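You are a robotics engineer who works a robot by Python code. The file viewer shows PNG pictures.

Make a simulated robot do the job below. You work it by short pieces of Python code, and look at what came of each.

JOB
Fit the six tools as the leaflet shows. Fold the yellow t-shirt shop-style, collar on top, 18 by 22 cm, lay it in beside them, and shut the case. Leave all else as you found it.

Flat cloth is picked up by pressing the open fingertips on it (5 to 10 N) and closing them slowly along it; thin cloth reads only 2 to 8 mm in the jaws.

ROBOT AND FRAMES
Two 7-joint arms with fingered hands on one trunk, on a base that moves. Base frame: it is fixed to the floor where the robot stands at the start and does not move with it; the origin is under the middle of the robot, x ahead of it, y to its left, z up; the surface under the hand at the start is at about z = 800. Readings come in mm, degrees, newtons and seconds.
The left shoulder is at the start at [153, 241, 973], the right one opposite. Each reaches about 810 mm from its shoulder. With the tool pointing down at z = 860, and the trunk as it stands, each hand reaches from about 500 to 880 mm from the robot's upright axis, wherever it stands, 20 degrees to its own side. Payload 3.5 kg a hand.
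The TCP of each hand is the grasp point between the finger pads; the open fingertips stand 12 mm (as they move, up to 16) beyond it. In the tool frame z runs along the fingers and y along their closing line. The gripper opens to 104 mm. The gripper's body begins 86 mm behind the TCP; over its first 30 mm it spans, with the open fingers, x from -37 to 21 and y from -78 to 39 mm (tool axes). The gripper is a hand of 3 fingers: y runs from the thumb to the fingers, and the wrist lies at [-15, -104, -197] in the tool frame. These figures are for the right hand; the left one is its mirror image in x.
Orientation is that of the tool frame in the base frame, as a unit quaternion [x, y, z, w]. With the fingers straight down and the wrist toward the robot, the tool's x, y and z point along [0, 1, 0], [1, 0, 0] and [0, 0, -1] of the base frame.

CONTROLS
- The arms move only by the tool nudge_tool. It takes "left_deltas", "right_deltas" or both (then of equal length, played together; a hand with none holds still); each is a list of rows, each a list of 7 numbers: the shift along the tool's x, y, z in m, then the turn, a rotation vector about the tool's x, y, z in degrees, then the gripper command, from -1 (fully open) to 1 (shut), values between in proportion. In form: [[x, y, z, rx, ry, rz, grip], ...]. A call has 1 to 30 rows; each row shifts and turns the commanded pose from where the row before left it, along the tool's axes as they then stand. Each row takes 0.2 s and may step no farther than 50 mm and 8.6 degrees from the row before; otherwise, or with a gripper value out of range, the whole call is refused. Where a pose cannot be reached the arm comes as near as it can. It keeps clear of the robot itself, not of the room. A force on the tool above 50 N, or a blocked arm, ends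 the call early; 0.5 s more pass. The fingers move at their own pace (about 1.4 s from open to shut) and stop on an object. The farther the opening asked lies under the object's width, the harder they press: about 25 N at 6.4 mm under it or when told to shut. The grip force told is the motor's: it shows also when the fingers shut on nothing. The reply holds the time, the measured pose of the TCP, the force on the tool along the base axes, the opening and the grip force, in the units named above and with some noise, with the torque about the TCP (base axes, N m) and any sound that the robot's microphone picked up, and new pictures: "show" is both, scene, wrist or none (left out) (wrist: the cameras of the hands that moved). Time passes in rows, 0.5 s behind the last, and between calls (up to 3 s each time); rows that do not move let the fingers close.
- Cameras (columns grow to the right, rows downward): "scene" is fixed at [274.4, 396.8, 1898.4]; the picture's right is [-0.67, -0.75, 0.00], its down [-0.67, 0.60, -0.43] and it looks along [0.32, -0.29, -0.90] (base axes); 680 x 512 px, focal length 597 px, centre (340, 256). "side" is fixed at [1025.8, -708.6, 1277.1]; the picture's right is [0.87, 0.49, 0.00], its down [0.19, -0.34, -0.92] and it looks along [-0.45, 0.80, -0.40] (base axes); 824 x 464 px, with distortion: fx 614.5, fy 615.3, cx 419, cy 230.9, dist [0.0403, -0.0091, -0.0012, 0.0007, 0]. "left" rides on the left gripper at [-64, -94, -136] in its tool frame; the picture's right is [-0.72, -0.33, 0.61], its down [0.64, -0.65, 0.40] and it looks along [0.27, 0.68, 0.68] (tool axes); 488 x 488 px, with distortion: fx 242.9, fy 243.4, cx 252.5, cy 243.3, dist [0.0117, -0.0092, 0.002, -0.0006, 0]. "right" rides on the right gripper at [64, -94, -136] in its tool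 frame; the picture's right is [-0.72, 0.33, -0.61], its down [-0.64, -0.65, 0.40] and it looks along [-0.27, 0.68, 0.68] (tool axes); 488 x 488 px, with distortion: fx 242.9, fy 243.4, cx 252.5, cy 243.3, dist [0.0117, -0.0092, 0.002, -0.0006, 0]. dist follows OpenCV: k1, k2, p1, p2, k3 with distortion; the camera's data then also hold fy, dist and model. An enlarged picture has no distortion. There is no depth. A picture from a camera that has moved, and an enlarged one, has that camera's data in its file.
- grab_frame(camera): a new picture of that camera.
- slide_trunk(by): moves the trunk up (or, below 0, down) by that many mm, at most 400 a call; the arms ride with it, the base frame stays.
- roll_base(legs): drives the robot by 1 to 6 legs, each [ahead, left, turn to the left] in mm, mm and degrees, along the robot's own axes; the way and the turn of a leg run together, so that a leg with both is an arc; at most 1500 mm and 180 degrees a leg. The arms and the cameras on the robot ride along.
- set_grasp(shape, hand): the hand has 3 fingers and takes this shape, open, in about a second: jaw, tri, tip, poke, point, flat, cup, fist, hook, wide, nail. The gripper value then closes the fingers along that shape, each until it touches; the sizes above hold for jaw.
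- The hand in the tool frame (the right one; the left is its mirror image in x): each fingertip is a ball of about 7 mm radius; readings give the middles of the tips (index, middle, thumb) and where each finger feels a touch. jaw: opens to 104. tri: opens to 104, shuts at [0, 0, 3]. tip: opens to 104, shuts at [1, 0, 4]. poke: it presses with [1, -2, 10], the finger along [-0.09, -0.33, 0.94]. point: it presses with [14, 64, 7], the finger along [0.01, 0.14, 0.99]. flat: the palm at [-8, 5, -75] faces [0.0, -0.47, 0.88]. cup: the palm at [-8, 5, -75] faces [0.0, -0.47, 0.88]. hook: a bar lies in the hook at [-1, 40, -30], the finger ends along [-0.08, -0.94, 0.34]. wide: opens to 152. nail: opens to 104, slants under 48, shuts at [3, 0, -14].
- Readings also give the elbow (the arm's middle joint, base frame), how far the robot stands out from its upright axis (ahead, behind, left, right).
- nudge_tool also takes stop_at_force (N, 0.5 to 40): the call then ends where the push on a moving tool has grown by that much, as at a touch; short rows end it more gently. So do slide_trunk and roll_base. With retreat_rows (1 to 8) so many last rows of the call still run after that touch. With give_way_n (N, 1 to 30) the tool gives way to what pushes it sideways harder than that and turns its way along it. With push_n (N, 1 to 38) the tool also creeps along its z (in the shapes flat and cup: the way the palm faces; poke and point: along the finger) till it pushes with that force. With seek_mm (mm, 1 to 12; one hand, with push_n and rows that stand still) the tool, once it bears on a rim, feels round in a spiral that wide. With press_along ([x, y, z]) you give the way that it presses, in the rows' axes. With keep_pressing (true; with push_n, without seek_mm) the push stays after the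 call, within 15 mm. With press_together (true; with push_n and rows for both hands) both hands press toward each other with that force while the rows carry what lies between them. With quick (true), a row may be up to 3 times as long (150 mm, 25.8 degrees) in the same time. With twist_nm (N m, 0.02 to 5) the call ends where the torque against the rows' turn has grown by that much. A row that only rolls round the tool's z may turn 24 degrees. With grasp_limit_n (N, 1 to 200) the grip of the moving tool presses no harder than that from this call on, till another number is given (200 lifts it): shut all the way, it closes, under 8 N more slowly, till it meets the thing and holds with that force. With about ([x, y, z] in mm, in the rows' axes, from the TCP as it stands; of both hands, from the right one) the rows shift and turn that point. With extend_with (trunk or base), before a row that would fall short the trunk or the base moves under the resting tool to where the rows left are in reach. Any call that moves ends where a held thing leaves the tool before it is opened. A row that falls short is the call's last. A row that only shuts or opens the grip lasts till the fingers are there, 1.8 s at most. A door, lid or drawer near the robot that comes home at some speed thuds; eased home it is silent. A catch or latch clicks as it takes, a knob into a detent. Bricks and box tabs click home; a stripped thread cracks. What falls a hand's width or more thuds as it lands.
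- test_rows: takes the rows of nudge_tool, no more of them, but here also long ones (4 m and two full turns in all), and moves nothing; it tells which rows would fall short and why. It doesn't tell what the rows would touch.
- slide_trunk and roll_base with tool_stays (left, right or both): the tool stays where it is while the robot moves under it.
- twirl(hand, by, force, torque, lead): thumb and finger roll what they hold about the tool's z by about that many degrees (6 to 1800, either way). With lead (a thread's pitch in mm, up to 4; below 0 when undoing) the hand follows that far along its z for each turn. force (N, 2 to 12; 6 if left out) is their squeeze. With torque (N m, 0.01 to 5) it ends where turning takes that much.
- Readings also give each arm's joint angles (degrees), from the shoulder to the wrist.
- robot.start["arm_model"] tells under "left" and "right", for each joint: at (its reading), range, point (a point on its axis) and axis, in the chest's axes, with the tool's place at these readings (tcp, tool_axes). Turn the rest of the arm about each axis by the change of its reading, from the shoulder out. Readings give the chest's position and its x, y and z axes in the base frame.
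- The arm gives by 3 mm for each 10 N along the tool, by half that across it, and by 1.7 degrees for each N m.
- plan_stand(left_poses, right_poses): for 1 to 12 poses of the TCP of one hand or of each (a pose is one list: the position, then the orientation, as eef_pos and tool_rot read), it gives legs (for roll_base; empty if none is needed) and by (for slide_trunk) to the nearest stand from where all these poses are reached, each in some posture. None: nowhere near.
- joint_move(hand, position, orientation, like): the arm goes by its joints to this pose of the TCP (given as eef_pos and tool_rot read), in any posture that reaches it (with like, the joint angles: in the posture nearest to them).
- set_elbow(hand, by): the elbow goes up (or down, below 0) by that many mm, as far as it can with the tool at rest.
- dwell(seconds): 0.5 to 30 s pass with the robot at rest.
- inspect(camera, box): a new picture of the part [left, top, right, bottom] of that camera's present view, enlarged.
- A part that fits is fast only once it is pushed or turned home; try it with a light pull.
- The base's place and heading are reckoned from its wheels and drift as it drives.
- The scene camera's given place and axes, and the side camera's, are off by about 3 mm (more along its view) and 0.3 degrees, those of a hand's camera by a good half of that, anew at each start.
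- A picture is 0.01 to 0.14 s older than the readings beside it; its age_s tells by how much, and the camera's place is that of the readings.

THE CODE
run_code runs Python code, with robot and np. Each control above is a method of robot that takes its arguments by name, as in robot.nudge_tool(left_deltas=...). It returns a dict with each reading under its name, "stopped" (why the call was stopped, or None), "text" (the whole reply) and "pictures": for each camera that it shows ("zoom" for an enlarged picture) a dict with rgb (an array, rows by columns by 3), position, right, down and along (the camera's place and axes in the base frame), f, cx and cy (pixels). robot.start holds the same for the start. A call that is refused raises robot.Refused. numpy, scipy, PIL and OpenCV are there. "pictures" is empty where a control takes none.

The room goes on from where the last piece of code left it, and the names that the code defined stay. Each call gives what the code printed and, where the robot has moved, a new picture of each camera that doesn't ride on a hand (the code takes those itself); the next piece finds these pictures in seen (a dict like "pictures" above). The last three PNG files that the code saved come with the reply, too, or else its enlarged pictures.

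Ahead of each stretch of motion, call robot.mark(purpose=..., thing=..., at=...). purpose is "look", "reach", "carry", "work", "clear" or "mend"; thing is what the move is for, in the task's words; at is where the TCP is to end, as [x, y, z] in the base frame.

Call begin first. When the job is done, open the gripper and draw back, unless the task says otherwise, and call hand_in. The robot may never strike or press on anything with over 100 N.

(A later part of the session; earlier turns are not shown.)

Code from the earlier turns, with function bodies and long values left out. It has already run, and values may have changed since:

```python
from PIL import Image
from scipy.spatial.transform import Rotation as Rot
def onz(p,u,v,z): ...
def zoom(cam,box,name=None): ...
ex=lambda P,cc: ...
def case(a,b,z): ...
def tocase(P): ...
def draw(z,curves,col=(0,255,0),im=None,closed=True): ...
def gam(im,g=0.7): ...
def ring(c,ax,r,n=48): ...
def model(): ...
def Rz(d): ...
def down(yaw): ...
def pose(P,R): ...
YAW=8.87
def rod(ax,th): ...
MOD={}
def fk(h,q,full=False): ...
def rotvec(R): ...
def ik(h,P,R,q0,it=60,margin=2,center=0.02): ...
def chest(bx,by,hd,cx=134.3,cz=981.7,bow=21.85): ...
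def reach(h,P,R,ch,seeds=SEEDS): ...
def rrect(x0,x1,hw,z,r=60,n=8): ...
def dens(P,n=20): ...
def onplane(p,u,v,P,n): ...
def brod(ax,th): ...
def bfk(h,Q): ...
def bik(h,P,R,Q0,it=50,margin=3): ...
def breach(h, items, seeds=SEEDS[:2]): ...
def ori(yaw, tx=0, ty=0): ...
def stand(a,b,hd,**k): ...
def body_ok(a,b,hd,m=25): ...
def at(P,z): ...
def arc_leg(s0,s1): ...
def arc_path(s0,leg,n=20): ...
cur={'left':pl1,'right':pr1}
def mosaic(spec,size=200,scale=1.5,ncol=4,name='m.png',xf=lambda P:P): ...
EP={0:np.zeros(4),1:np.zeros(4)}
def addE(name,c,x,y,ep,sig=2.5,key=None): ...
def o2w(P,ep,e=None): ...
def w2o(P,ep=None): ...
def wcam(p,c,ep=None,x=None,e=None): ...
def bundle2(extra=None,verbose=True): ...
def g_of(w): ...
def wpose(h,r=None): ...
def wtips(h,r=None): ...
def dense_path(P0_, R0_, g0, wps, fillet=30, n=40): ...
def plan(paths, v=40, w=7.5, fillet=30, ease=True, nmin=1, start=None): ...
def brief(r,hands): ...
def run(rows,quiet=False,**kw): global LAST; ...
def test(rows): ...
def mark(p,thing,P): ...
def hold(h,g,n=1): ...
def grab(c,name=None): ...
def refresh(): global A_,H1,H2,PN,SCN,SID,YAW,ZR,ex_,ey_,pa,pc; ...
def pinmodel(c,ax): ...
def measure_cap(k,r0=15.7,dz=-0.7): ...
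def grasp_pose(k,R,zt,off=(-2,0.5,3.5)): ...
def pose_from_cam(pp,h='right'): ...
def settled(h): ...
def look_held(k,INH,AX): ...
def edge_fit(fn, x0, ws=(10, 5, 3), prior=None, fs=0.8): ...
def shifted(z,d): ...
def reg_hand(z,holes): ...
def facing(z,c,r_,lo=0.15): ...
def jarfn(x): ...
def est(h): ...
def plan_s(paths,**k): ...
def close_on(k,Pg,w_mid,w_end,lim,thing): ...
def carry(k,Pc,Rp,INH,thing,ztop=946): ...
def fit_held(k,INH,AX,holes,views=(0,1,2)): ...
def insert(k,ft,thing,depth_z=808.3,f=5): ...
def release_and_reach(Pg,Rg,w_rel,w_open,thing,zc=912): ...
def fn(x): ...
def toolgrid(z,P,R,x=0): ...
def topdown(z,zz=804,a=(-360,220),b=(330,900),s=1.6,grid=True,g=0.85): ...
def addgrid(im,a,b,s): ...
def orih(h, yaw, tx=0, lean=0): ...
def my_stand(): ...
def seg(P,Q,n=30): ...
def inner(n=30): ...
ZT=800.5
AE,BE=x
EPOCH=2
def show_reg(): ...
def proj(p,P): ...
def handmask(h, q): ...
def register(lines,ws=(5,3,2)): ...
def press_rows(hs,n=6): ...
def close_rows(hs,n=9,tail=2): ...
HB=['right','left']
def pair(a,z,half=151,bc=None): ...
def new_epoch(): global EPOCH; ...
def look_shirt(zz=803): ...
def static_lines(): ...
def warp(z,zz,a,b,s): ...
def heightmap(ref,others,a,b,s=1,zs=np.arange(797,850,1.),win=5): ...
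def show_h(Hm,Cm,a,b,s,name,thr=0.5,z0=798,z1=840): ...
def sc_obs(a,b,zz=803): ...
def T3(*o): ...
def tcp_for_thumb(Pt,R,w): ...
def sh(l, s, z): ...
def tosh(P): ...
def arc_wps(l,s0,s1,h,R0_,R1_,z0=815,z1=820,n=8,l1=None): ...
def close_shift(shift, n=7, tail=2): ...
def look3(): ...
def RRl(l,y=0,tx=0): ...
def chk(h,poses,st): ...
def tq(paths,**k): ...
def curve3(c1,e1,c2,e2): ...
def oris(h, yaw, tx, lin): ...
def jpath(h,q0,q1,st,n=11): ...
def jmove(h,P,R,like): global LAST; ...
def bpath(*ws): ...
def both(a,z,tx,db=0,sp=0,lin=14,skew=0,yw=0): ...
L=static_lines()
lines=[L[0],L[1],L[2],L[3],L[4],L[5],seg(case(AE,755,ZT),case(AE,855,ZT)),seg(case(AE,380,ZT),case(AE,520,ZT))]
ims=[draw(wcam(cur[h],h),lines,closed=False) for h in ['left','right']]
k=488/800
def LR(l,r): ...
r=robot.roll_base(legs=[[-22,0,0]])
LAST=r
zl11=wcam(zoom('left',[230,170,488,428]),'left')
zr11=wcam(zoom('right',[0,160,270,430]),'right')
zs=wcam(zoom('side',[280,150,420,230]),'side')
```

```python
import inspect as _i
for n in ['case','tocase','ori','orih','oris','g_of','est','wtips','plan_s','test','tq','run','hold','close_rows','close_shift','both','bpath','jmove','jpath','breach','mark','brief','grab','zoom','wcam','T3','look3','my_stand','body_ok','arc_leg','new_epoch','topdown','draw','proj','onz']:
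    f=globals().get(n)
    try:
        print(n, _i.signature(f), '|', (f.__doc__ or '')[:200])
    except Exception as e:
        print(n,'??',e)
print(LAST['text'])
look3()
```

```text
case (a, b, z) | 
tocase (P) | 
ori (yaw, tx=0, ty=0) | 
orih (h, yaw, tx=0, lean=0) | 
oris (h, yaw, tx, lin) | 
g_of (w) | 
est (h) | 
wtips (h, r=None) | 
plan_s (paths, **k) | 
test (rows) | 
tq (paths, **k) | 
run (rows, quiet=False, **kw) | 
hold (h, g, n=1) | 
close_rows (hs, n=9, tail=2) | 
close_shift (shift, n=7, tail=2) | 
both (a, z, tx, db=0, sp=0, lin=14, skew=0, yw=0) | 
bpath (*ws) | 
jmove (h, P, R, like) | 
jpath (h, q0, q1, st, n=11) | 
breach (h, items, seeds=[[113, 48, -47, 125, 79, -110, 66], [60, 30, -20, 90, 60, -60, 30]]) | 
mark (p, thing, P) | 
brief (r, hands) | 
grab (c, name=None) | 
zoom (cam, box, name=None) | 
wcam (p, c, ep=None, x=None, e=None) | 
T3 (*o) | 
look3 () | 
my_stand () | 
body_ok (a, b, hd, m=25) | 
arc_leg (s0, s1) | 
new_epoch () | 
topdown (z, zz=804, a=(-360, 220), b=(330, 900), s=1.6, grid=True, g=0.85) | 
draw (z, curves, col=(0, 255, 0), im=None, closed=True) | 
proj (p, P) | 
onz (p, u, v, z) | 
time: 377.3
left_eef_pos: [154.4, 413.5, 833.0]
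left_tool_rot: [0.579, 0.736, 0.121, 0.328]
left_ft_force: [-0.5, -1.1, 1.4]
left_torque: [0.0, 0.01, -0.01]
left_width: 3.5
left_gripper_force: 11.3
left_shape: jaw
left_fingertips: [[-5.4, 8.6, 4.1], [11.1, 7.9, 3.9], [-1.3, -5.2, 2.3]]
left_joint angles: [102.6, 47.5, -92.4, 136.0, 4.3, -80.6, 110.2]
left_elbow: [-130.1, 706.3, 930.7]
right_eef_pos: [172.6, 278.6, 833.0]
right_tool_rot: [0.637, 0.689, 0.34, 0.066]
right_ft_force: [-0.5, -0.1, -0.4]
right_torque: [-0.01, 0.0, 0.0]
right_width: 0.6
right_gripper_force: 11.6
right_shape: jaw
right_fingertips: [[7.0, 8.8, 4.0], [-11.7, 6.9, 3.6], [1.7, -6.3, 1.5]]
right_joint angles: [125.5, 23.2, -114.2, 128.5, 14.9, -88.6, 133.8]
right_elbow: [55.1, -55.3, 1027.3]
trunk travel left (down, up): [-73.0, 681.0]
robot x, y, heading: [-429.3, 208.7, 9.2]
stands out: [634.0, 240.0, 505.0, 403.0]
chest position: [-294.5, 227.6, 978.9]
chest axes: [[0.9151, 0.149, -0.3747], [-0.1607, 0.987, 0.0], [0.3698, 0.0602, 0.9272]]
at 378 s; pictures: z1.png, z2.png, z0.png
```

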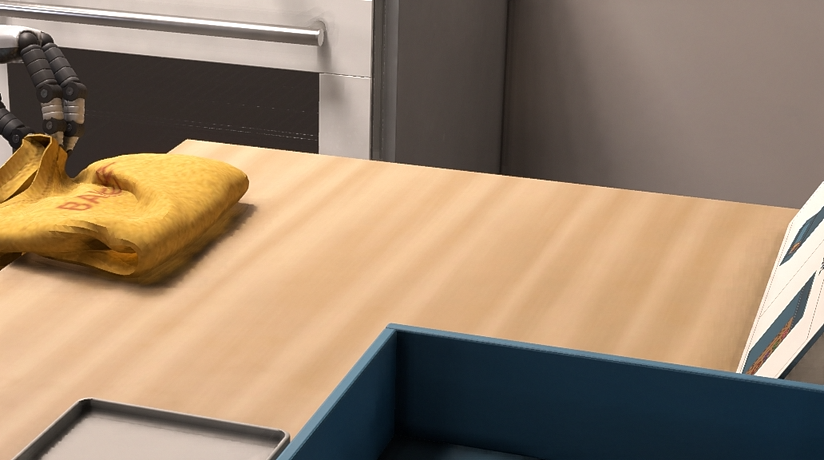

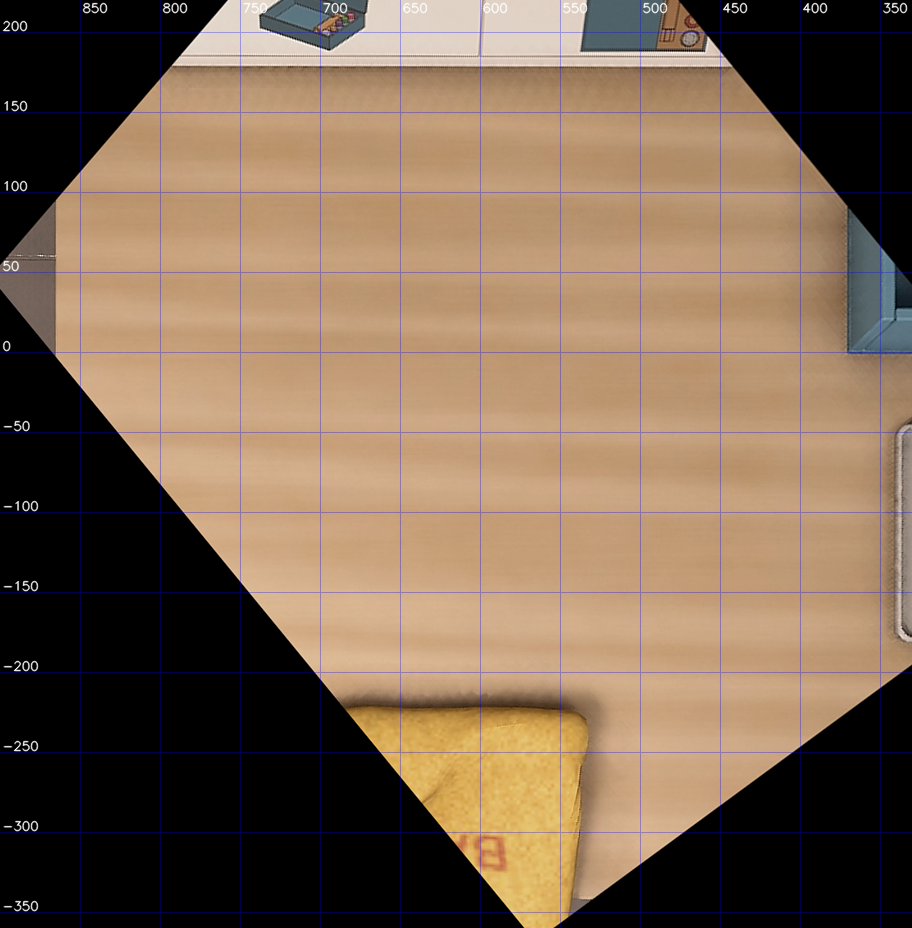

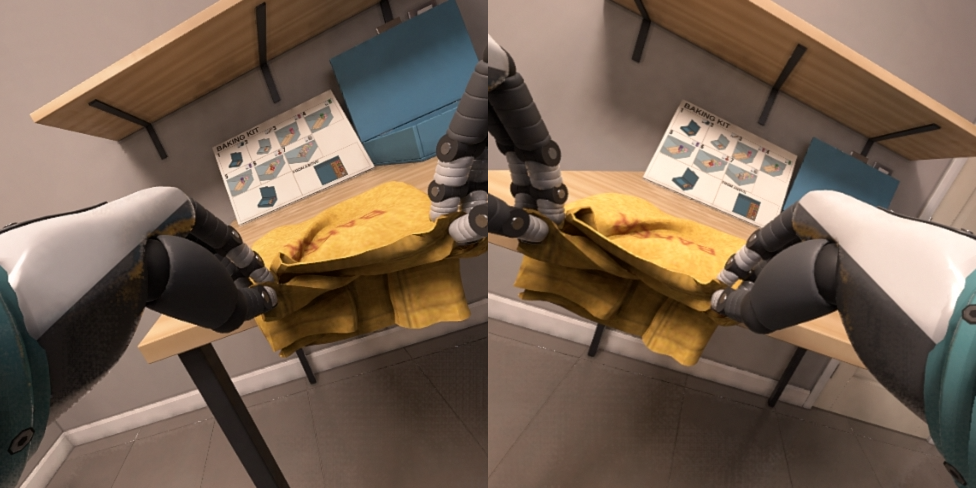

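```python
zl=zoom('left',[230,160,488,380],'zl.png')
zr=zoom('right',[0,170,260,390],'zr.png')
zs=zoom('side',[0,120,300,300],'zs.png')
```

```text
at 378 s; pictures: zl.png, zr.png, zs.png
```

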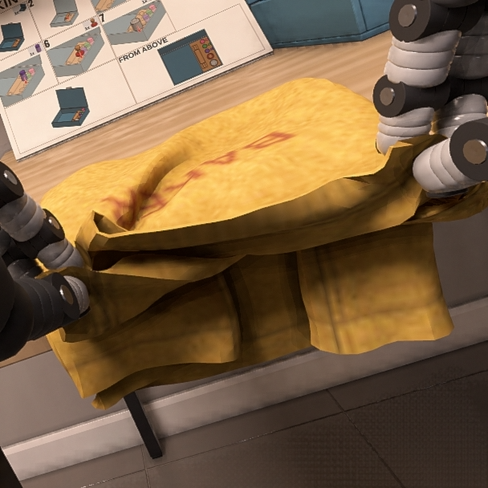

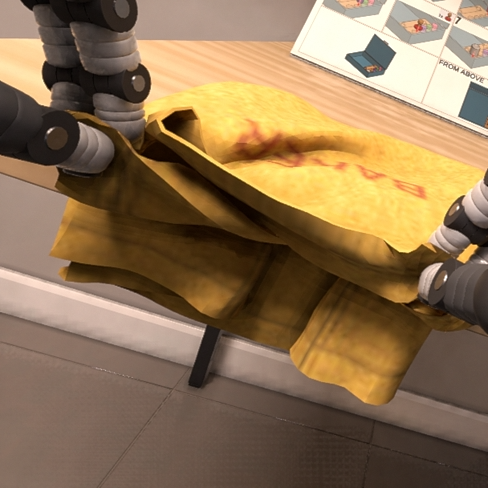

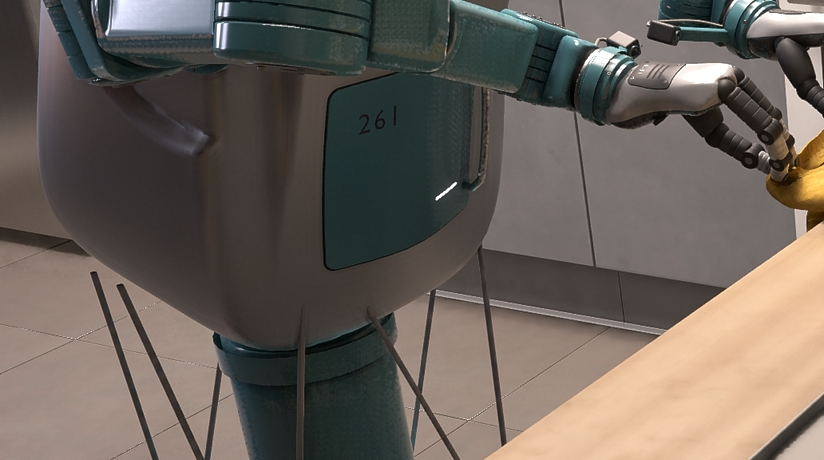

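```python
zs=zoom('side',[250,150,430,260],'zs.png'); Zs=wcam(zs,'side')
L=wcam(zl,'left'); R_=wcam(zr,'right')
for nm,l,r in [('hem R outer corner',(453,335),(392,401)),('R flap inner corner',(313,349),(293,365)),('L flap inner',(238,362),(229,319)),('L flap outer',(81,398),(51,256)),('L bottom outer',(96,408),(60,278)),('collar tip L',(96,211),(150,117))]:
    print(nm,T3((L,*l),(R_,*r)))
print(my_stand())
for h in ['left','right']: print(h,[tocase(p) for p in wtips(h)])
```

```text
hem R outer corner (array([-376.4,  571.2,  748.3]), [1.9, 1.9])
R flap inner corner (array([-365.8,  620.2,  747.6]), [2.2, 2.2])
L flap inner (array([-369.4,  653.6,  760. ]), [1.0, 1.0])
L flap outer (array([-374.9,  724.7,  769.3]), [0.4, 0.4])
L bottom outer (array([-372.2,  721.2,  759.1]), [0.9, 0.9])
collar tip L (array([-416.6,  681.3,  859.5]), [3.7, 3.7])
(np.float64(-1002.6), np.float64(600.4), np.float64(-0.04555231124268566))
left [array([-384.5,  703.9,  837.1]), array([-384.5,  719.3,  831.2]), array([-396.6,  705.9,  829.4])]
right [array([-388.1,  578.9,  837.8]), array([-389.3,  561.5,  830.6]), array([-401.7,  575.8,  829.5])]
at 378 s; pictures: zs.png
```

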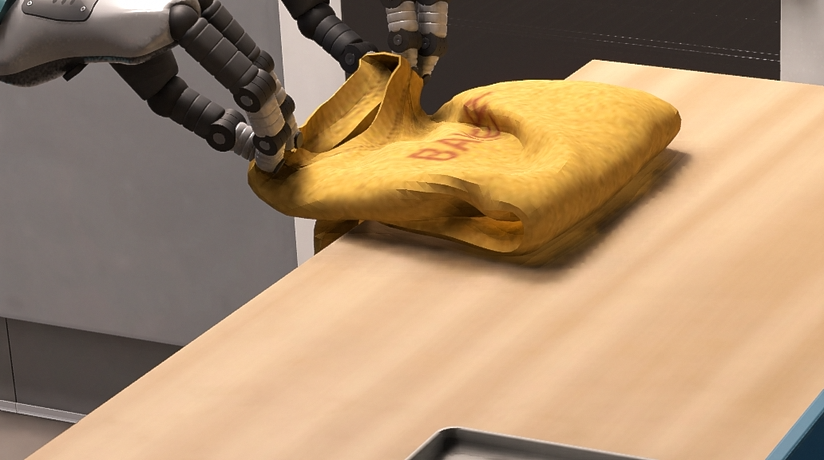

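```python
S=wcam(grab('side','s.png'),'side')
def tp(h,th,yaw,tx,w,lean=0):
    s=1 if h=='right' else -1
    R=orih(h,s*yaw,tx,lean); P=case(*th)-R@np.array([0,-(8+w/2),4.]); return (P,R,g_of(w))
P0,R0=est('right')
pathR=[(P0+case(-6,-4,-4)-case(0,0,0),R0,g_of(30)),
       tp('right',(-425,520,790),30,52,66),
       tp('right',(-356,522,774),62,65,76)]
for p in pathR: print(tocase(p[0]))
rows=plan_s({'right':pathR},v=110,fillet=25); t=test(rows)
full=pathR+[tp('right',(-355,588,774),62,65,76),tp('right',(-372,592,803),52,65,30)]
tq({'right':full})
st=stand(*my_stand())
Q,E,PS=breach('right',[(p[0],p[1],st) for p in full],seeds=[LAST['right_joint angles']])
print(Q.round(0),E.round(1)); print([tocase(x) for x in PS[:,3]])
```

```text
[-402.7  569.8  829.7]
[-417.8  507.6  828.6]
[-345.3  505.3  815.7]
test 15 rows: right hand would fall short: row 12, 13, 14, 15 (row 12: joint 7 at its end (1 is at the shoulder); short by 16.0 mm and 7.0 degrees; another posture of the arm reaches the last pose; with extend_with the robot looks for a place from which the rows are in reach)
right fingertips at the last pose, as now bent (base frame): [[233.0, 223.0, 826.0], [249.0, 220.0, 818.0], [231.0, 224.0, 810.0]]
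9 right hand would fall short: row 5, 6, 7, 8, 9 (row 5: joint 7 at its end (1 is at the shoulder); short by 18.0 mm and 9.0 degrees; another posture of the arm reaches the last pose; with extend_with the robot looks for a place from which the rows are in reach)
[[ 125.   24. -115.  130.   13.  -89.  134.]
 [ 108.   35. -140.  115.  -70.  -98.  162.]
 [  93.   49. -113.  100.  -85.  -71.  169.]
 [  89.   42. -108.   94.  -86.  -69.  169.]
 [  75.   37.  -91.   94.  -97.  -65.  169.]] [  0.    0.  127.7 132.9  71.1]
[array([-568.5,  260.4, 1026.6]), array([-595.2,  200.3,  935.8]), array([-646.7,  150.3,  893.1]), array([-630.1,  178.4,  871.3]), array([-643.8,  201.1,  818.9])]
at 378 s; pictures: scene, side, s.png
```

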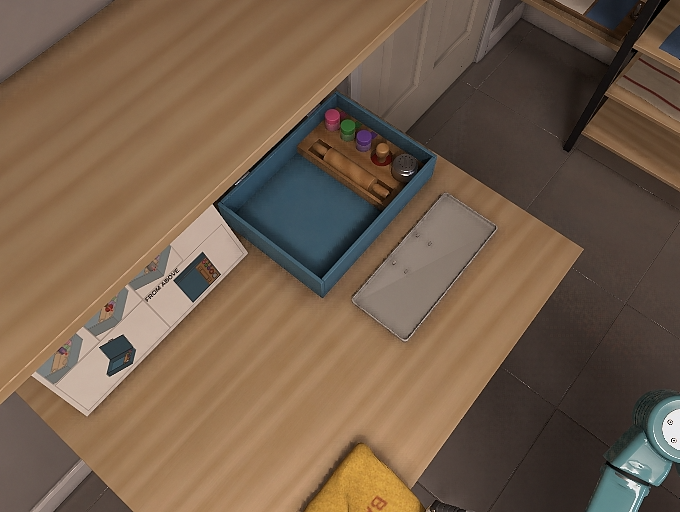

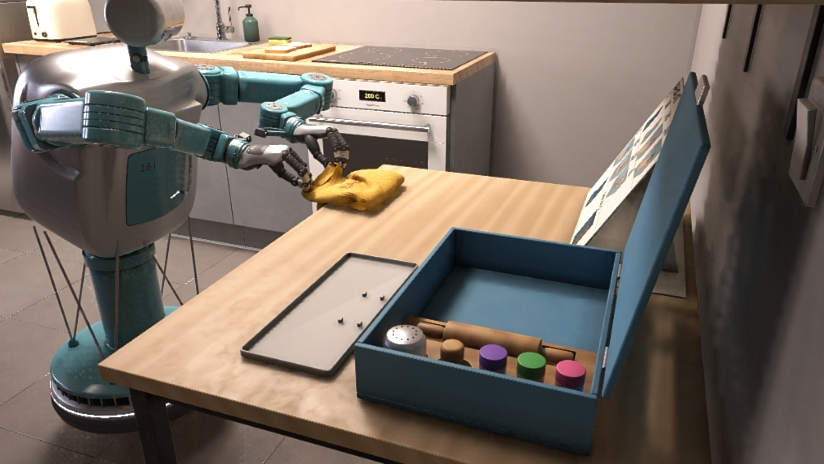

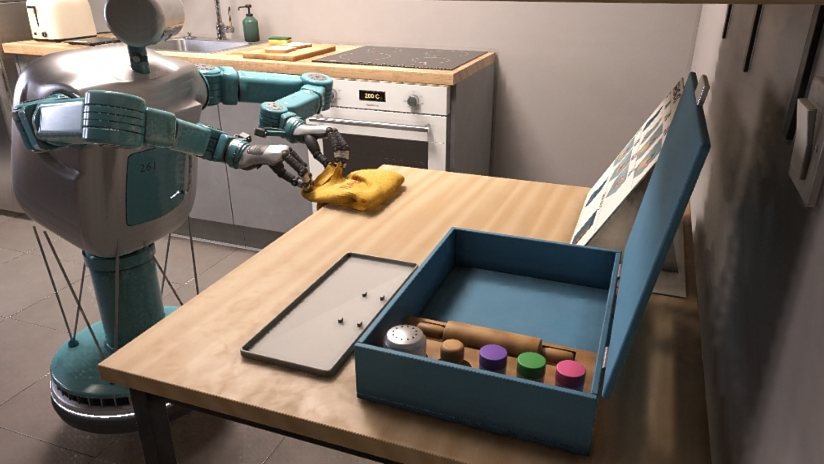

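```python
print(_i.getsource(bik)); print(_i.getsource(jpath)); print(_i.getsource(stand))
am=robot.start['arm_model']
for h in ['right','left']:
    print(h,[ (j['range']) for j in (am[h]['joints'] if 'joints' in am[h] else am[h])] if True else '')
print(tocase(onz(S,228,243,0)),tocase(onz(S,262,249,0)))
```

```text
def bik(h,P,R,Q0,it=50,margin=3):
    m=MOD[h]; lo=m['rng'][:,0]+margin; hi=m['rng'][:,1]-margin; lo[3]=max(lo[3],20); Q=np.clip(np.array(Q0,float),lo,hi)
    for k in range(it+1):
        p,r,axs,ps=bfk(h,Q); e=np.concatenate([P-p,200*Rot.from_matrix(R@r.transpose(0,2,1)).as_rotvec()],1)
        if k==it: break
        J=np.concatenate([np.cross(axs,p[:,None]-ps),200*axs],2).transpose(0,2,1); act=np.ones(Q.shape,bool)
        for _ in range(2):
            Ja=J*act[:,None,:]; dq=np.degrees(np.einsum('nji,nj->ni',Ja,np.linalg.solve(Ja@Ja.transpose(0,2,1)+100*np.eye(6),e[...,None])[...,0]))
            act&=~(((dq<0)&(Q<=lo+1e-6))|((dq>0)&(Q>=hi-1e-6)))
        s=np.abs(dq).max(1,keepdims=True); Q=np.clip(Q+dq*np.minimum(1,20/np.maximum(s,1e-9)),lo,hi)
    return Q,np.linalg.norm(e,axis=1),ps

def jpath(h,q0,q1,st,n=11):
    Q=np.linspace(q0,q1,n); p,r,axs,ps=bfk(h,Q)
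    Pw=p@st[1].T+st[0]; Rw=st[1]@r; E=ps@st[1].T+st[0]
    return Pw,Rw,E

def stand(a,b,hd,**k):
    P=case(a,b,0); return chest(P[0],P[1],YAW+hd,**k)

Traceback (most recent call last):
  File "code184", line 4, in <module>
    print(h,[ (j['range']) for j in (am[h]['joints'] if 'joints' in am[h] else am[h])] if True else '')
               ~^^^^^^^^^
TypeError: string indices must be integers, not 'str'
at 378 s; pictures: none, as the robot has not moved
```

```python
for h in ['right','left']: print(h,MOD[h]['rng'].T)
print(tocase(onz(S,228,243,0)),tocase(onz(S,262,249,0)))
rng=np.random.default_rng(0)
def allsol(h,P,R,st,n=300):
    m=MOD[h]; Q0=rng.uniform(m['rng'][:,0],m['rng'][:,1],(n,7))
    Pc=st[1].T@(np.array(P)-st[0]); Rc=st[1].T@R
    Q,e,ps=bik(h,np.tile(Pc,(n,1)),np.tile(Rc,(n,1,1)),Q0,it=70)
    ok=e<1; Q=Q[ok]; ps=ps[ok]@st[1].T+st[0]
    el=np.array([tocase(x) for x in ps[:,3]]); return Q,el
def showsol(h,P,R,st,k=10):
    Q,el=allsol(h,P,R,st)
    if not len(Q): print('none'); return
    o=np.argsort(-el[:,2]); Q=Q[o]; el=el[o]; kept=[]
    for q,e in zip(Q,el):
        if all(np.abs(q-x).max()>30 for x in kept):
            kept.append(q); print('  ',q.round(0),e.round(0))
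        if len(kept)>=k: break
for nm,p in [('now',(P0,R0)),('entry',full[3]),('grip',full[4])]:
    print(nm); showsol('right',p[0],p[1],st)
print('left entry'); p=tp('left',(-355,705,778),62,65,76); showsol('left',p[0],p[1],st)
```

```text
right [[ -66.  -23. -147.    2. -164. -115. -172.]
 [ 170.  147.  147.  144.  164.  115.  172.]]
left [[ -66.  -23. -147.    2. -164. -115. -172.]
 [ 170.  147.  147.  144.  164.  115.  172.]]
[-1583.7  1743.2     0. ] [-1386.5  1741.8     0. ]
now
   [ 155.   -1. -143.  128. -155.   74.   -8.] [-614.  380. 1163.]
   [ 137.   17. -126.  128.   19.  -84.  147.] [-575.  292. 1082.]
   [107.  28. -97. 128.   7. -92. 116.] [-572.  242.  946.]
   [ 71.  22. -62. 128.  -8. -91.  81.] [-622.  270.  796.]
   [  50.    5.  -41.  128.  161.   84. -127.] [-689.  351.  718.]
   [ 47.   2. -39. 128. -20. -83.  49.] [-699.  366.  711.]
   [  33.  -20.  -26.  128.  154.   72. -157.] [-769.  474.  706.]
entry
   [ 102.   13. -144.   66.  -74.  -99. -149.] [-560.  308.  901.]
   [ 101.   14. -141.   66.  103.   97.   30.] [-563.  302.  897.]
   [  88.   23. -112.   66. -101.  -81. -150.] [-591.  264.  849.]
   [  87.   24. -110.   66.   77.   80.   30.] [-593.  263.  845.]
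   [ 71.  25. -80.  66.  52.  66.  37.] [-629.  258.  793.]
   [  70.   25.  -78.   66. -129.  -65. -142.] [-632.  259.  790.]
   [ 57.  19. -50.  66.  22.  56.  52.] [-666.  284.  746.]
   [  57.   18.  -49.   66. -160.  -56. -128.] [-667.  286.  744.]
   [ 47. -20.  22.  66. 112. -74. -85.] [-702.  453.  727.]
   [ 47. -20.  22.  66. -68.  74.  95.] [-702.  452.  727.]
grip
   [ 105.   14. -144.   82.  -68. -103. -168.] [-558.  304.  917.]
   [  98.   21. -130.   82.  100.   93.   10.] [-573.  272.  888.]
   [ 78.  29. -97.  82.  76.  72.  10.] [-620.  240.  818.]
   [  76.   29.  -92.   82. -107.  -69. -169.] [-627.  239.  809.]
   [ 59.  26. -66.  82.  51.  55.  20.] [-671.  251.  756.]
   [  56.   25.  -61.   82. -133.  -53. -158.] [-678.  256.  747.]
   [ 45.  17. -41.  82.  21.  45.  38.] [-714.  292.  712.]
   [ 35. -20.   9.  82. 121. -59. -93.] [-758.  459.  703.]
   [ 35. -20.   9.  82. -59.  59.  87.] [-758.  458.  703.]
   [ 37.   3. -21.  82. -14.  44.  61.] [-744.  351.  691.]
left entry
   [ 103.   29. -140.   72.   79.  101.  -10.] [-583.  970.  913.]
   [  88.   38. -109.   72.   58.   86.   -4.] [-619. 1003.  864.]
   [ 71.  38. -78.  72.  37.  75.   6.] [-654. 1006.  812.]
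   [  64.   37.  -66.   72. -152.  -72. -169.] [-667. 1000.  793.]
   [ 55.  31. -46.  72.  11.  68.  22.] [-688.  980.  759.]
   [  53.  -20.   43.   72.  100. -102. -113.] [-682.  756.  737.]
   [ 53. -20.  42.  72. -79. 101.  67.] [-683.  758.  735.]
   [  45.   18.  -18.   72.  161.  -69. -140.] [-710.  924.  718.]
   [ 45.  17. -18.  72. -20.  70.  41.] [-710.  922.  718.]
   [  44.   -2.   10.   72.  129.  -81. -122.] [-711.  838.  705.]
at 378 s; pictures: none, as the robot has not moved
```

```python
def tocR(R): return (Rz(-YAW)@R)
for h in ['right','left']:
    p,r,axs,ps=bfk(h,np.array([LAST[h+'_joint angles']])); print(h,'flange axis in tool',(r[0].T@axs[0,6]).round(3),'wrist',(r[0].T@(ps[0,5]-p[0])).round(0))
q=np.array([[88,23,-112,66,-101,-81,210.],[88,23,-112,66,-101,-81,165.]])
p,r,axs,ps=bfk('right',q)
for i in range(2): print(tocR(st[1]@r[i]).T.round(2).tolist())
seedsR=[LAST['right_joint angles'],[108,35,-140,115,-70,-98,162],[80,35,-100,110,-60,-80,140],[60,25,-60,110,-60,-60,130]]
seedsL=[LAST['left_joint angles'],[108,35,-140,115,-70,-98,162],[80,35,-100,110,-60,-80,140],[60,25,-60,110,-60,-60,130]]
for h,th,seeds in [('right',(-354,592,738),seedsR),('left',(-354,703,749),seedsL)]:
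  for tx in (55,65,75):
    items=[]
    for yaw in (0,10,20,30,40):
        p=tp(h,th,yaw,tx,104); items.append((p[0],p[1],st))
    Q,E,PS=breach(h,items,seeds=seeds)
    print(h,tx,[(int(e),int(q[6]),int(q[5]),int(tocase(x[3])[2])) for e,q,x in zip(E,Q,PS)])
```

```text
right flange axis in tool [-0.     0.602  0.799] wrist [ -15. -105. -197.]
left flange axis in tool [ 0.    -0.602 -0.799] wrist [  15. -104. -197.]
[[-0.9, 0.27, 0.35], [0.27, -0.28, 0.92], [0.35, 0.92, 0.18]]
[[-0.64, 0.74, -0.2], [-0.24, 0.05, 0.97], [0.73, 0.67, 0.14]]
right 55 [(0, 140, -111, 847), (0, 154, -111, 887), (0, 162, -104, 894), (0, 168, -91, 883), (35, 169, -71, 849)]
right 65 [(0, 139, -111, 805), (0, 149, -110, 830), (0, 162, -111, 862), (0, 168, -96, 838), (43, 169, -87, 848)]
right 75 [(0, 142, -111, 771), (0, 151, -111, 791), (0, 162, -111, 812), (5, 169, -96, 788), (53, 169, -90, 805)]
left 55 [(0, 94, -106, 870), (0, 100, -95, 868), (0, 109, -85, 867), (0, 121, -76, 867), (0, 136, -69, 866)]
left 65 [(0, 96, -107, 855), (0, 105, -98, 852), (0, 115, -90, 851), (0, 128, -84, 850), (0, 143, -80, 849)]
left 75 [(0, 100, -108, 839), (0, 110, -101, 836), (0, 121, -96, 835), (0, 135, -93, 833), (0, 149, -92, 831)]
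at 378 s; pictures: none, as the robot has not moved
```

```python
for h in ['right','left']:
    p,r,axs,ps=bfk(h,np.array([LAST[h+'_joint angles']])); print(h,tocase(st[0]+st[1]@p[0]),tocR(st[1]@r[0]).T.round(2).tolist(),'\n meas',tocR(est(h)[1]).T.round(2).tolist())
print(tocR(full[3][1]).T.round(2).tolist())
Q,el=allsol('right',full[3][0],full[3][1],st); p,r,axs,ps=bfk('right',Q[:3]); print(Q[:3].round(0)); print([tocR(st[1]@x).T.round(2).tolist() for x in r])
```

```text
right [-398.   576.2  837.7] [[-0.03, 0.94, 0.34], [0.81, -0.18, 0.55], [0.58, 0.3, -0.76]] 
 meas [[-0.03, 0.94, 0.34], [0.81, -0.18, 0.55], [0.58, 0.3, -0.76]]
left [-394.5  710.9  837.2] [[0.04, 0.94, -0.34], [0.81, 0.17, 0.56], [0.58, -0.3, -0.75]] 
 meas [[0.04, 0.94, -0.34], [0.81, 0.17, 0.56], [0.58, -0.3, -0.76]]
[[-0.9, 0.28, 0.34], [0.26, -0.28, 0.92], [0.35, 0.92, 0.18]]
[[  48.  -20.   22.   66.  -68.   74.   95.]
 [  96.   19. -130.   66.   93.   91.   29.]
 [  47.  -18.   18.   66.  -65.   72.   94.]]
[[[-0.9, 0.28, 0.34], [0.26, -0.28, 0.92], [0.35, 0.92, 0.18]], [[-0.9, 0.28, 0.34], [0.26, -0.28, 0.92], [0.35, 0.92, 0.18]], [[-0.9, 0.28, 0.34], [0.26, -0.28, 0.92], [0.35, 0.92, 0.18]]]
at 378 s; pictures: none, as the robot has not moved
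```

```python
R0=np.array([[0,1,0],[1,0,0],[0,0,-1.]])
import types,dis
used=set()
def gl(co):
    for ins in dis.get_instructions(co):
        if ins.opname in('LOAD_GLOBAL',): used.add(ins.argval)
    for c in co.co_consts:
        if isinstance(c,types.CodeType): gl(c)
for n,f in list(globals().items()):
    if isinstance(f,types.FunctionType) and f.__globals__ is globals(): gl(f.__code__)
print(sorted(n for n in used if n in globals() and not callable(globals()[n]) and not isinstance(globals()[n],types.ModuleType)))
print(tocR(oris('right',2,36,20)).T.round(2).tolist(), tocR(ori(62,65)).T.round(2).tolist())
Pn,Rn=est('right')
pathR=[(Pn+case(-6,-4,-4)-case(0,0,0),Rn,g_of(30)),
       tp('right',(-425,520,790),30,52,66),
       tp('right',(-356,522,774),62,65,76)]
for p in pathR: print(tocase(p[0]))
full=pathR+[tp('right',(-355,588,774),62,65,76),tp('right',(-372,592,803),52,65,30)]
tq({'right':full})
Q,E,PS=breach('right',[(p[0],p[1],st) for p in full],seeds=[LAST['right_joint angles']])
print(Q.round(0),E.round(1)); print([tocase(x) for x in PS[:,3]])
for nm,p in [('entry',full[3]),('grip',full[4])]:
    print(nm); showsol('right',p[0],p[1],st)
print('left entry'); p=tp('left',(-355,705,778),62,65,76); showsol('left',p[0],p[1],st)
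```

```text
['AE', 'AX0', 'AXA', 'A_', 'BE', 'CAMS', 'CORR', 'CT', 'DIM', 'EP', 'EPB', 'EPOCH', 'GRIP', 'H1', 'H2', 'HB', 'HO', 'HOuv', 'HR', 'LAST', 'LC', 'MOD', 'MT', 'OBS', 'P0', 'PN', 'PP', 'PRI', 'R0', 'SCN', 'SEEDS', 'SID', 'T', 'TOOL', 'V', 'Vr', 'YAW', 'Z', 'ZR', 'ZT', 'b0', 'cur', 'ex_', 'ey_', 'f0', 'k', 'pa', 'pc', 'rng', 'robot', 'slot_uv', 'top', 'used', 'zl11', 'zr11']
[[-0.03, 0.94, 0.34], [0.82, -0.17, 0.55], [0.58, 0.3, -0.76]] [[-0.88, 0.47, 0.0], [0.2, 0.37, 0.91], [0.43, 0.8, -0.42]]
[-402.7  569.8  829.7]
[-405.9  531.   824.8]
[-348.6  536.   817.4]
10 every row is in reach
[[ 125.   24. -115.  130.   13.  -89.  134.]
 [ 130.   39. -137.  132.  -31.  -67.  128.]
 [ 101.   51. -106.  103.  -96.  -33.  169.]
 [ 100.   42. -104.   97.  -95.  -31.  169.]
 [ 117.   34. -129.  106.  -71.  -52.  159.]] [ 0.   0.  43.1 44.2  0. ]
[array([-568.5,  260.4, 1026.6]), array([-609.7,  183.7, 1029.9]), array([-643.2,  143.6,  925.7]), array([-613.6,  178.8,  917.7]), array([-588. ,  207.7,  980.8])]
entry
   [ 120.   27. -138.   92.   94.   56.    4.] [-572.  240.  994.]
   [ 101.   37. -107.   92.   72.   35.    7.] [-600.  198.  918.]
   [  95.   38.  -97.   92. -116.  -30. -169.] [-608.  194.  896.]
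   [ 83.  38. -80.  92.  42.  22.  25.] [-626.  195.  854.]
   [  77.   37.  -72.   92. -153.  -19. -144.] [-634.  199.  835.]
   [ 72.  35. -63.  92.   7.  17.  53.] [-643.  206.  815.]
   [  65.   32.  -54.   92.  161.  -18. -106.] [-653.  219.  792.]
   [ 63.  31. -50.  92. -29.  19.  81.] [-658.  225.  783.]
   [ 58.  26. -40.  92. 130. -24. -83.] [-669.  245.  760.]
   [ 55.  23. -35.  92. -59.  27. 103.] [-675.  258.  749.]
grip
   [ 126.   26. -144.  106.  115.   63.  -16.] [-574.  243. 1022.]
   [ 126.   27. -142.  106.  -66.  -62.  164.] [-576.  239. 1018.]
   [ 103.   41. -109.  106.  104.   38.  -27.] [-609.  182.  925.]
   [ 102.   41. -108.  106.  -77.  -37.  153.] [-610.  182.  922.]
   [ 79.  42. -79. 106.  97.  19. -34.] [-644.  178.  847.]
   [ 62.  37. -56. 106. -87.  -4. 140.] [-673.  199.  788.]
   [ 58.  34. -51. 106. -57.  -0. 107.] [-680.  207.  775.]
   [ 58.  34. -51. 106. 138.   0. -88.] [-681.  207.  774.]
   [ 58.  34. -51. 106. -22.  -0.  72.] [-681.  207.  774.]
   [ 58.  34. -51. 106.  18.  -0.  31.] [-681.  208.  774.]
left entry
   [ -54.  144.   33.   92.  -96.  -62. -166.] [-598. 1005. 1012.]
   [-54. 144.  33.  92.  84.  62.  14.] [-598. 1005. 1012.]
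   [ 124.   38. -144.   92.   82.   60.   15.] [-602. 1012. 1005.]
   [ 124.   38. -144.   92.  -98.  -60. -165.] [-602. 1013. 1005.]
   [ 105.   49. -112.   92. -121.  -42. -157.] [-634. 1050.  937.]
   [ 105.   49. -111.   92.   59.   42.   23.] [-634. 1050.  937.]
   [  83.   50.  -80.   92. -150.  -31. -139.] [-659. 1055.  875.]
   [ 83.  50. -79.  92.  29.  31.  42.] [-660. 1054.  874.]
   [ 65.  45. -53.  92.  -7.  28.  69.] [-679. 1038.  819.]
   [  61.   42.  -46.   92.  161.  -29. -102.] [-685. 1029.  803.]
at 378 s; pictures: scene, side
```

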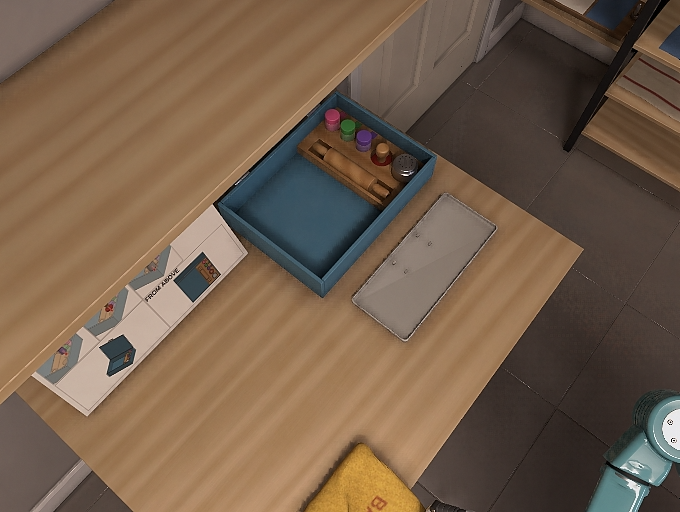

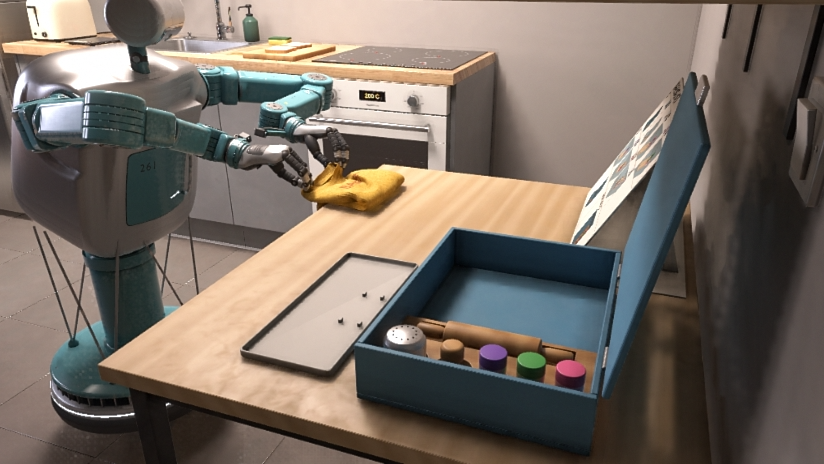

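```python
for n,f in list(globals().items()):
    if isinstance(f,types.FunctionType) and f.__globals__ is globals():
        u0=set(); 
        def gl2(co):
            for ins in dis.get_instructions(co):
                if ins.opname=='LOAD_GLOBAL': u0.add(ins.argval)
            for c in co.co_consts:
                if isinstance(c,types.CodeType): gl2(c)
        gl2(f.__code__)
        if u0&{'P0','rng','k','used'}: print(n,u0&{'P0','rng','k','used'})
def ori3(h,yaw,tx,roll=0):
    s=1 if h=='right' else -1
    return ori(s*yaw,tx)@Rot.from_euler('z',-s*roll,degrees=True).as_matrix()
def tp(h,th,yaw,tx,w,roll=0):
    R=ori3(h,yaw,tx,roll); P=case(*th)-R@np.array([0,-(8+w/2),4.]); return (P,R,g_of(w))
for h,th in [('right',(-355,588,774)),('left',(-355,705,782))]:
  for yaw,tx,roll in [(58,68,12),(58,65,20),(55,62,12),(55,62,20),(52,60,10),(60,58,20)]:
    p=tp(h,th,yaw,tx,76,roll); Q,el=allsol(h,p[0],p[1],st,150)
    ok=(Q[:,5]<0)&(Q[:,6]>0)&(Q[:,0]>0)&(el[:,2]>850)
    print(h,yaw,tx,roll,'y',tocR(p[1])[:,1].round(2), 'q7 range',(Q[ok,6].min().round(),Q[ok,6].max().round(),el[ok,2].min().round(),el[ok,2].max().round()) if ok.any() else None)
```

```text
crop_at {'P0'}
refresh {'P0'}
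f {'used'}
LR {'k'}
allsol {'rng'}
gl {'used'}
right 58 68 12 y [0.02 0.42 0.91] q7 range None
right 58 65 20 y [-0.08  0.52  0.85] q7 range None
right 55 62 12 y [0.09 0.5  0.86] q7 range (np.float64(169.0), np.float64(169.0), np.float64(975.0), np.float64(975.0))
right 55 62 20 y [-0.03  0.56  0.83] q7 range None
right 52 60 10 y [0.17 0.49 0.85] q7 range (np.float64(160.0), np.float64(166.0), np.float64(866.0), np.float64(939.0))
right 60 58 20 y [-0.05  0.6   0.8 ] q7 range None
left 58 68 12 y [ 0.02 -0.42  0.91] q7 range None
left 58 65 20 y [-0.08 -0.52  0.85] q7 range None
left 55 62 12 y [ 0.09 -0.5   0.86] q7 range None
left 55 62 20 y [-0.03 -0.56  0.83] q7 range None
left 52 60 10 y [ 0.17 -0.49  0.85] q7 range None
left 60 58 20 y [-0.05 -0.6   0.8 ] q7 range None
at 378 s; pictures: none, as the robot has not moved
```

```python
st2=stand(-578,245,0)
def showneg(h,P,R,st,k=6):
    Q,el=allsol(h,P,R,st,200)
    ok=(Q[:,0]>0)&(Q[:,2]<0); Q=Q[ok]; el=el[ok]
    if not len(Q): print('   none'); return
    o=np.argsort(-el[:,2]); Q=Q[o]; el=el[o]
    for sg in(-1,1):
        kept=[]
        for q,e in zip(Q,el):
            if q[5]*sg>0 and e[2]>790 and all(np.abs(q[:4]-x[:4]).max()>25 for x in kept):
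                kept.append(q); print('  ',q.round(0),e.round(0))
for h,b in [('right',188),('left',302)]:
    for nm,P,R in [('hang',case(215,b,985),ori3(h,48,35)),('down',case(68,b,845),ori3(h,48,12))]:
        print(h,nm); showneg(h,P,R,st2)
```

```text
right hang
   [ 147.   15. -144.   60. -143.  -26.  -82.] [-170.  -57. 1126.]
   [ 136.   23. -116.   60.  161.  -23.  -47.] [-158.  -92. 1081.]
   [124.  26. -90.  60. 122. -31. -26.] [-148. -102. 1034.]
   [109.  22. -58.  60.  91. -46. -19.] [-136.  -87.  977.]
   [ 99.  12. -29.  60.  68. -60. -23.] [-129.  -44.  934.]
   [ 95.  -2.  -2.  60.  46. -74. -32.] [-128.   16.  916.]
   [ 147.   15. -144.   60.   37.   26.   98.] [-170.  -57. 1126.]
   [ 136.   23. -116.   60.  -19.   23.  133.] [-159.  -92. 1081.]
   [123.  26. -88.  60. -60.  32. 155.] [-147. -102. 1030.]
   [ 103.   17.  -43.   60. -101.   53.  160.] [-132.  -67.  952.]
   [  96.    3.  -12.   60. -126.   69.  152.] [-128.   -7.  919.]
right down
   [ 150.   27. -135.  100.  110.  -14.   14.] [-193. -114. 1129.]
   [ 132.   36. -110.  100.   89.  -33.   22.] [-179. -153. 1055.]
   [112.  38. -82. 100.  78. -50.  19.] [-170. -159.  979.]
   [ 88.  29. -48. 100.  63. -73.   9.] [-166. -121.  879.]
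   [ 74.  10. -22. 100.  46. -93.  -5.] [-173.  -37.  811.]
   [ 155.   21. -144.  100.  -39.    8.  169.] [-200.  -89. 1154.]
   [ 137.   35. -116.  100.  -88.   29. -158.] [-182. -147. 1073.]
   [ 110.   38.  -80.  100. -103.   52. -162.] [-170. -159.  973.]
   [  92.   32.  -55.  100. -114.   68. -168.] [-166. -134.  899.]
   [  71.    3.  -15.  100. -141.   99.  169.] [-178.   -2.  799.]
left hang
   [ 147.   15. -144.   60. -143.  -26.  -82.] [-170.  546. 1126.]
   [ 136.   23. -116.   60.  161.  -23.  -47.] [-158.  582. 1081.]
   [123.  26. -89.  60. 120. -32. -25.] [-147.  592. 1032.]
   [111.  23. -61.  60.  94. -44. -19.] [-137.  579.  982.]
   [101.  15. -35.  60.  73. -57. -21.] [-130.  545.  941.]
   [ 95.   0.  -6.  60.  49. -72. -30.] [-128.  484.  917.]
   [ 147.   15. -144.   60.   37.   26.   98.] [-170.  546. 1126.]
   [ 134.   24. -112.   60.  -26.   24.  137.] [-157.  585. 1074.]
   [120.  26. -82.  60. -67.  34. 157.] [-145.  591. 1019.]
   [106.  20. -50.  60. -95.  49. 161.] [-134.  568.  964.]
   [  97.    7.  -20.   60. -120.   65.  155.] [-128.  514.  924.]
left down
   [ 149.   28. -133.  100.  107.  -16.   16.] [-192.  608. 1124.]
   [ 128.   37. -104.  100.   86.  -37.   21.] [-177.  647. 1040.]
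   [108.  38. -77. 100.  76. -53.  18.] [-169.  647.  965.]
   [ 83.  24. -40. 100.  59. -79.   6.] [-167.  592.  856.]
   [  70.   -1.  -11.  100.   35. -101.  -14.] [-180.  474.  796.]
   [ 155.   21. -144.  100.  -39.    8.  169.] [-200.  579. 1154.]
   [ 119.   38.  -92.  100.  -99.   45. -160.] [-173.  650. 1005.]
   [  93.   32.  -56.  100. -113.   67. -168.] [-166.  626.  903.]
   [  71.    3.  -15.  100. -141.   99.  169.] [-178.  492.  800.]
at 378 s; pictures: none, as the robot has not moved
```

```python
def seqR(yaw,tx):
    Pn,Rn=est('right')
    return [(case(-409,570,834),Rn,g_of(44)),tp('right',(-440,515,800),30,54,70),tp('right',(-356,520,774),yaw,tx,76),
      tp('right',(-354,590,774),yaw,tx,76),tp('right',(-372,592,803),55,tx,20),(case(-300,590,1000),ori3('right',48,40),1),(case(-210,543,985),ori3('right',48,35),1),(case(-357,543,845),ori3('right',48,12),1)]
def seqL(yaw,tx):
    Pn,Rn=est('left')
    return [(case(-406,711,834),Rn,g_of(44)),tp('left',(-440,762,803),30,54,70),tp('left',(-356,760,782),yaw,tx,76),
      tp('left',(-354,704,782),yaw,tx,76),tp('left',(-372,703,803),55,tx,20),(case(-300,705,1000),ori3('left',48,40),1),(case(-210,657,985),ori3('left',48,35),1),(case(-357,657,845),ori3('left',48,12),1)]
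def tq2(paths,v=60,w=10):
    rows=plan_s(paths,v=v,w=w,fillet=3,ease=False)
    n=len(next(iter(rows.values())))
    if n>30: return tq2(paths,v*1.15,w*1.15)
    r=robot.test_rows(**rows); print(n,r['text'].split('\n')[0][:300])
for yaw,tx in [(65,65),(62,58),(70,55)]:
    print(yaw,tx); tq2({'right':seqR(yaw,tx)})
    s_=seqL(yaw,tx); s_[6]=(case(-210,705,985),)+s_[6][1:]; s_[7]=(case(-300,720,845),)+s_[7][1:]
    tq2({'left':s_})
```

```text
65 65
24 right hand would fall short: row 10, 11, 12, 13 (row 10: joint 7 at its end (1 is at the shoulder); short by 12.0 mm and 6.0 degrees; another posture of the arm reaches the last pose; with extend_with the robot looks for a place from which the rows are in reach)
23 every row is in reach
62 58
23 right hand would fall short: row 10, 11, 12 (row 10: joint 7 at its end (1 is at the shoulder); short by 21.0 mm and 7.0 degrees; another posture of the arm reaches the last pose; with extend_with the robot looks for a place from which the rows are in reach)
22 every row is in reach
70 55
24 every row is in reach
23 every row is in reach
at 378 s; pictures: scene, side
```

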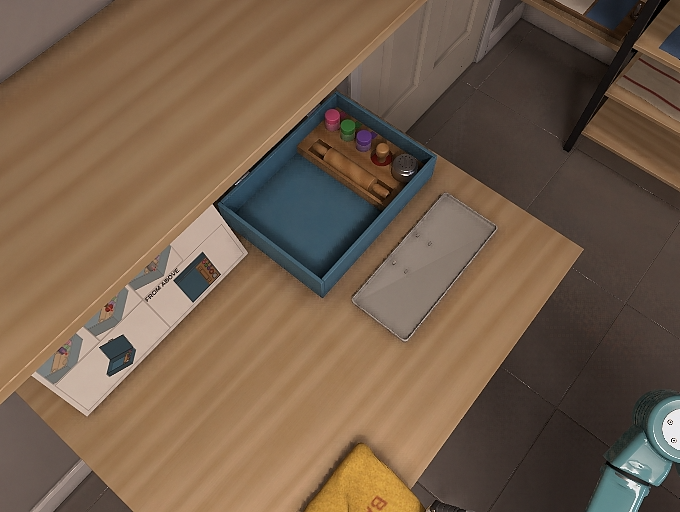

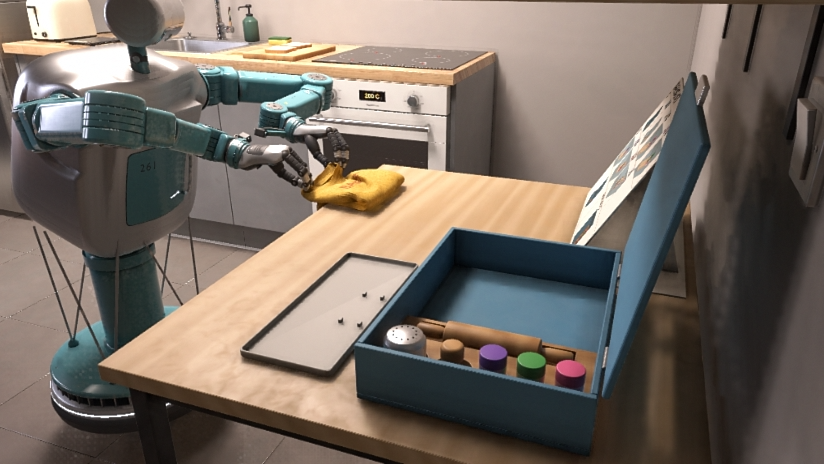

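```python
Pn,Rn=est('right')
pre=[(case(-409,570,834),Rn,g_of(44)),tp('right',(-432,512,808),42,42,72),tp('right',(-357,518,775),68,56,84)]
rest=[tp('right',(-354,590,775),68,56,84),tp('right',(-372,592,803),58,64,20),(case(-300,590,1000),ori3('right',48,40),1),(case(-210,543,985),ori3('right',48,35),1),(case(-357,543,845),ori3('right',48,12),1)]
tq2({'right':pre+rest})
rows=plan_s({'right':pre},v=30,w=7,fillet=18); t=test(rows)
# trace the tips along the rows
def trace(h,rows,every=1):
    P,R=est(h)
    for i,row in enumerate(rows[h+'_deltas']):
        P=P+R@np.array(row[:3])*1000; R=R@Rot.from_rotvec(np.radians(row[3:6])).as_matrix(); w=(1-row[6])*52
        s=1 if h=='right' else -1
        if i%every==0: print(i,'th',tocase(P+R@[0,-(8+w/2),4]).round(),'idx',tocase(P+R@[6*s,7+w/2,4]).round(),'mid',tocase(P+R@[-11*s,7+w/2,4]).round(),'w',round(w))
trace('right',rows)
```

```text
24 every row is in reach
test 15 rows: every row is in reach
right fingertips at the last pose, as now bent (base frame): [[222.0, 264.0, 823.0], [240.0, 258.0, 822.0], [224.0, 254.0, 812.0]]
0 th [-407.  576.  824.] idx [-388.  578.  839.] mid [-387.  562.  833.] w 8
1 th [-417.  576.  820.] idx [-386.  575.  843.] mid [-385.  559.  837.] w 24
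2 th [-427.  576.  816.] idx [-383.  572.  848.] mid [-382.  556.  842.] w 39
3 th [-432.  570.  814.] idx [-382.  570.  851.] mid [-381.  554.  846.] w 47
4 th [-434.  562.  812.] idx [-382.  568.  854.] mid [-379.  552.  850.] w 51
5 th [-434.  552.  811.] idx [-382.  566.  857.] mid [-377.  550.  853.] w 55
6 th [-435.  542.  810.] idx [-383.  564.  860.] mid [-376.  549.  857.] w 60
7 th [-434.  532.  809.] idx [-383.  563.  862.] mid [-375.  549.  860.] w 64
8 th [-431.  524.  807.] idx [-384.  564.  863.] mid [-373.  550.  862.] w 68
9 th [-426.  516.  805.] idx [-383.  564.  864.] mid [-371.  552.  864.] w 72
10 th [-412.  513.  799.] idx [-375.  564.  864.] mid [-362.  553.  864.] w 75
11 th [-395.  514.  791.] idx [-364.  567.  862.] mid [-350.  557.  862.] w 78
12 th [-377.  516.  784.] idx [-354.  569.  860.] mid [-339.  561.  859.] w 81
13 th [-363.  517.  778.] idx [-345.  571.  858.] mid [-330.  564.  858.] w 83
14 th [-357.  518.  775.] idx [-342.  572.  857.] mid [-326.  565.  857.] w 84
at 378 s; pictures: scene, side
```

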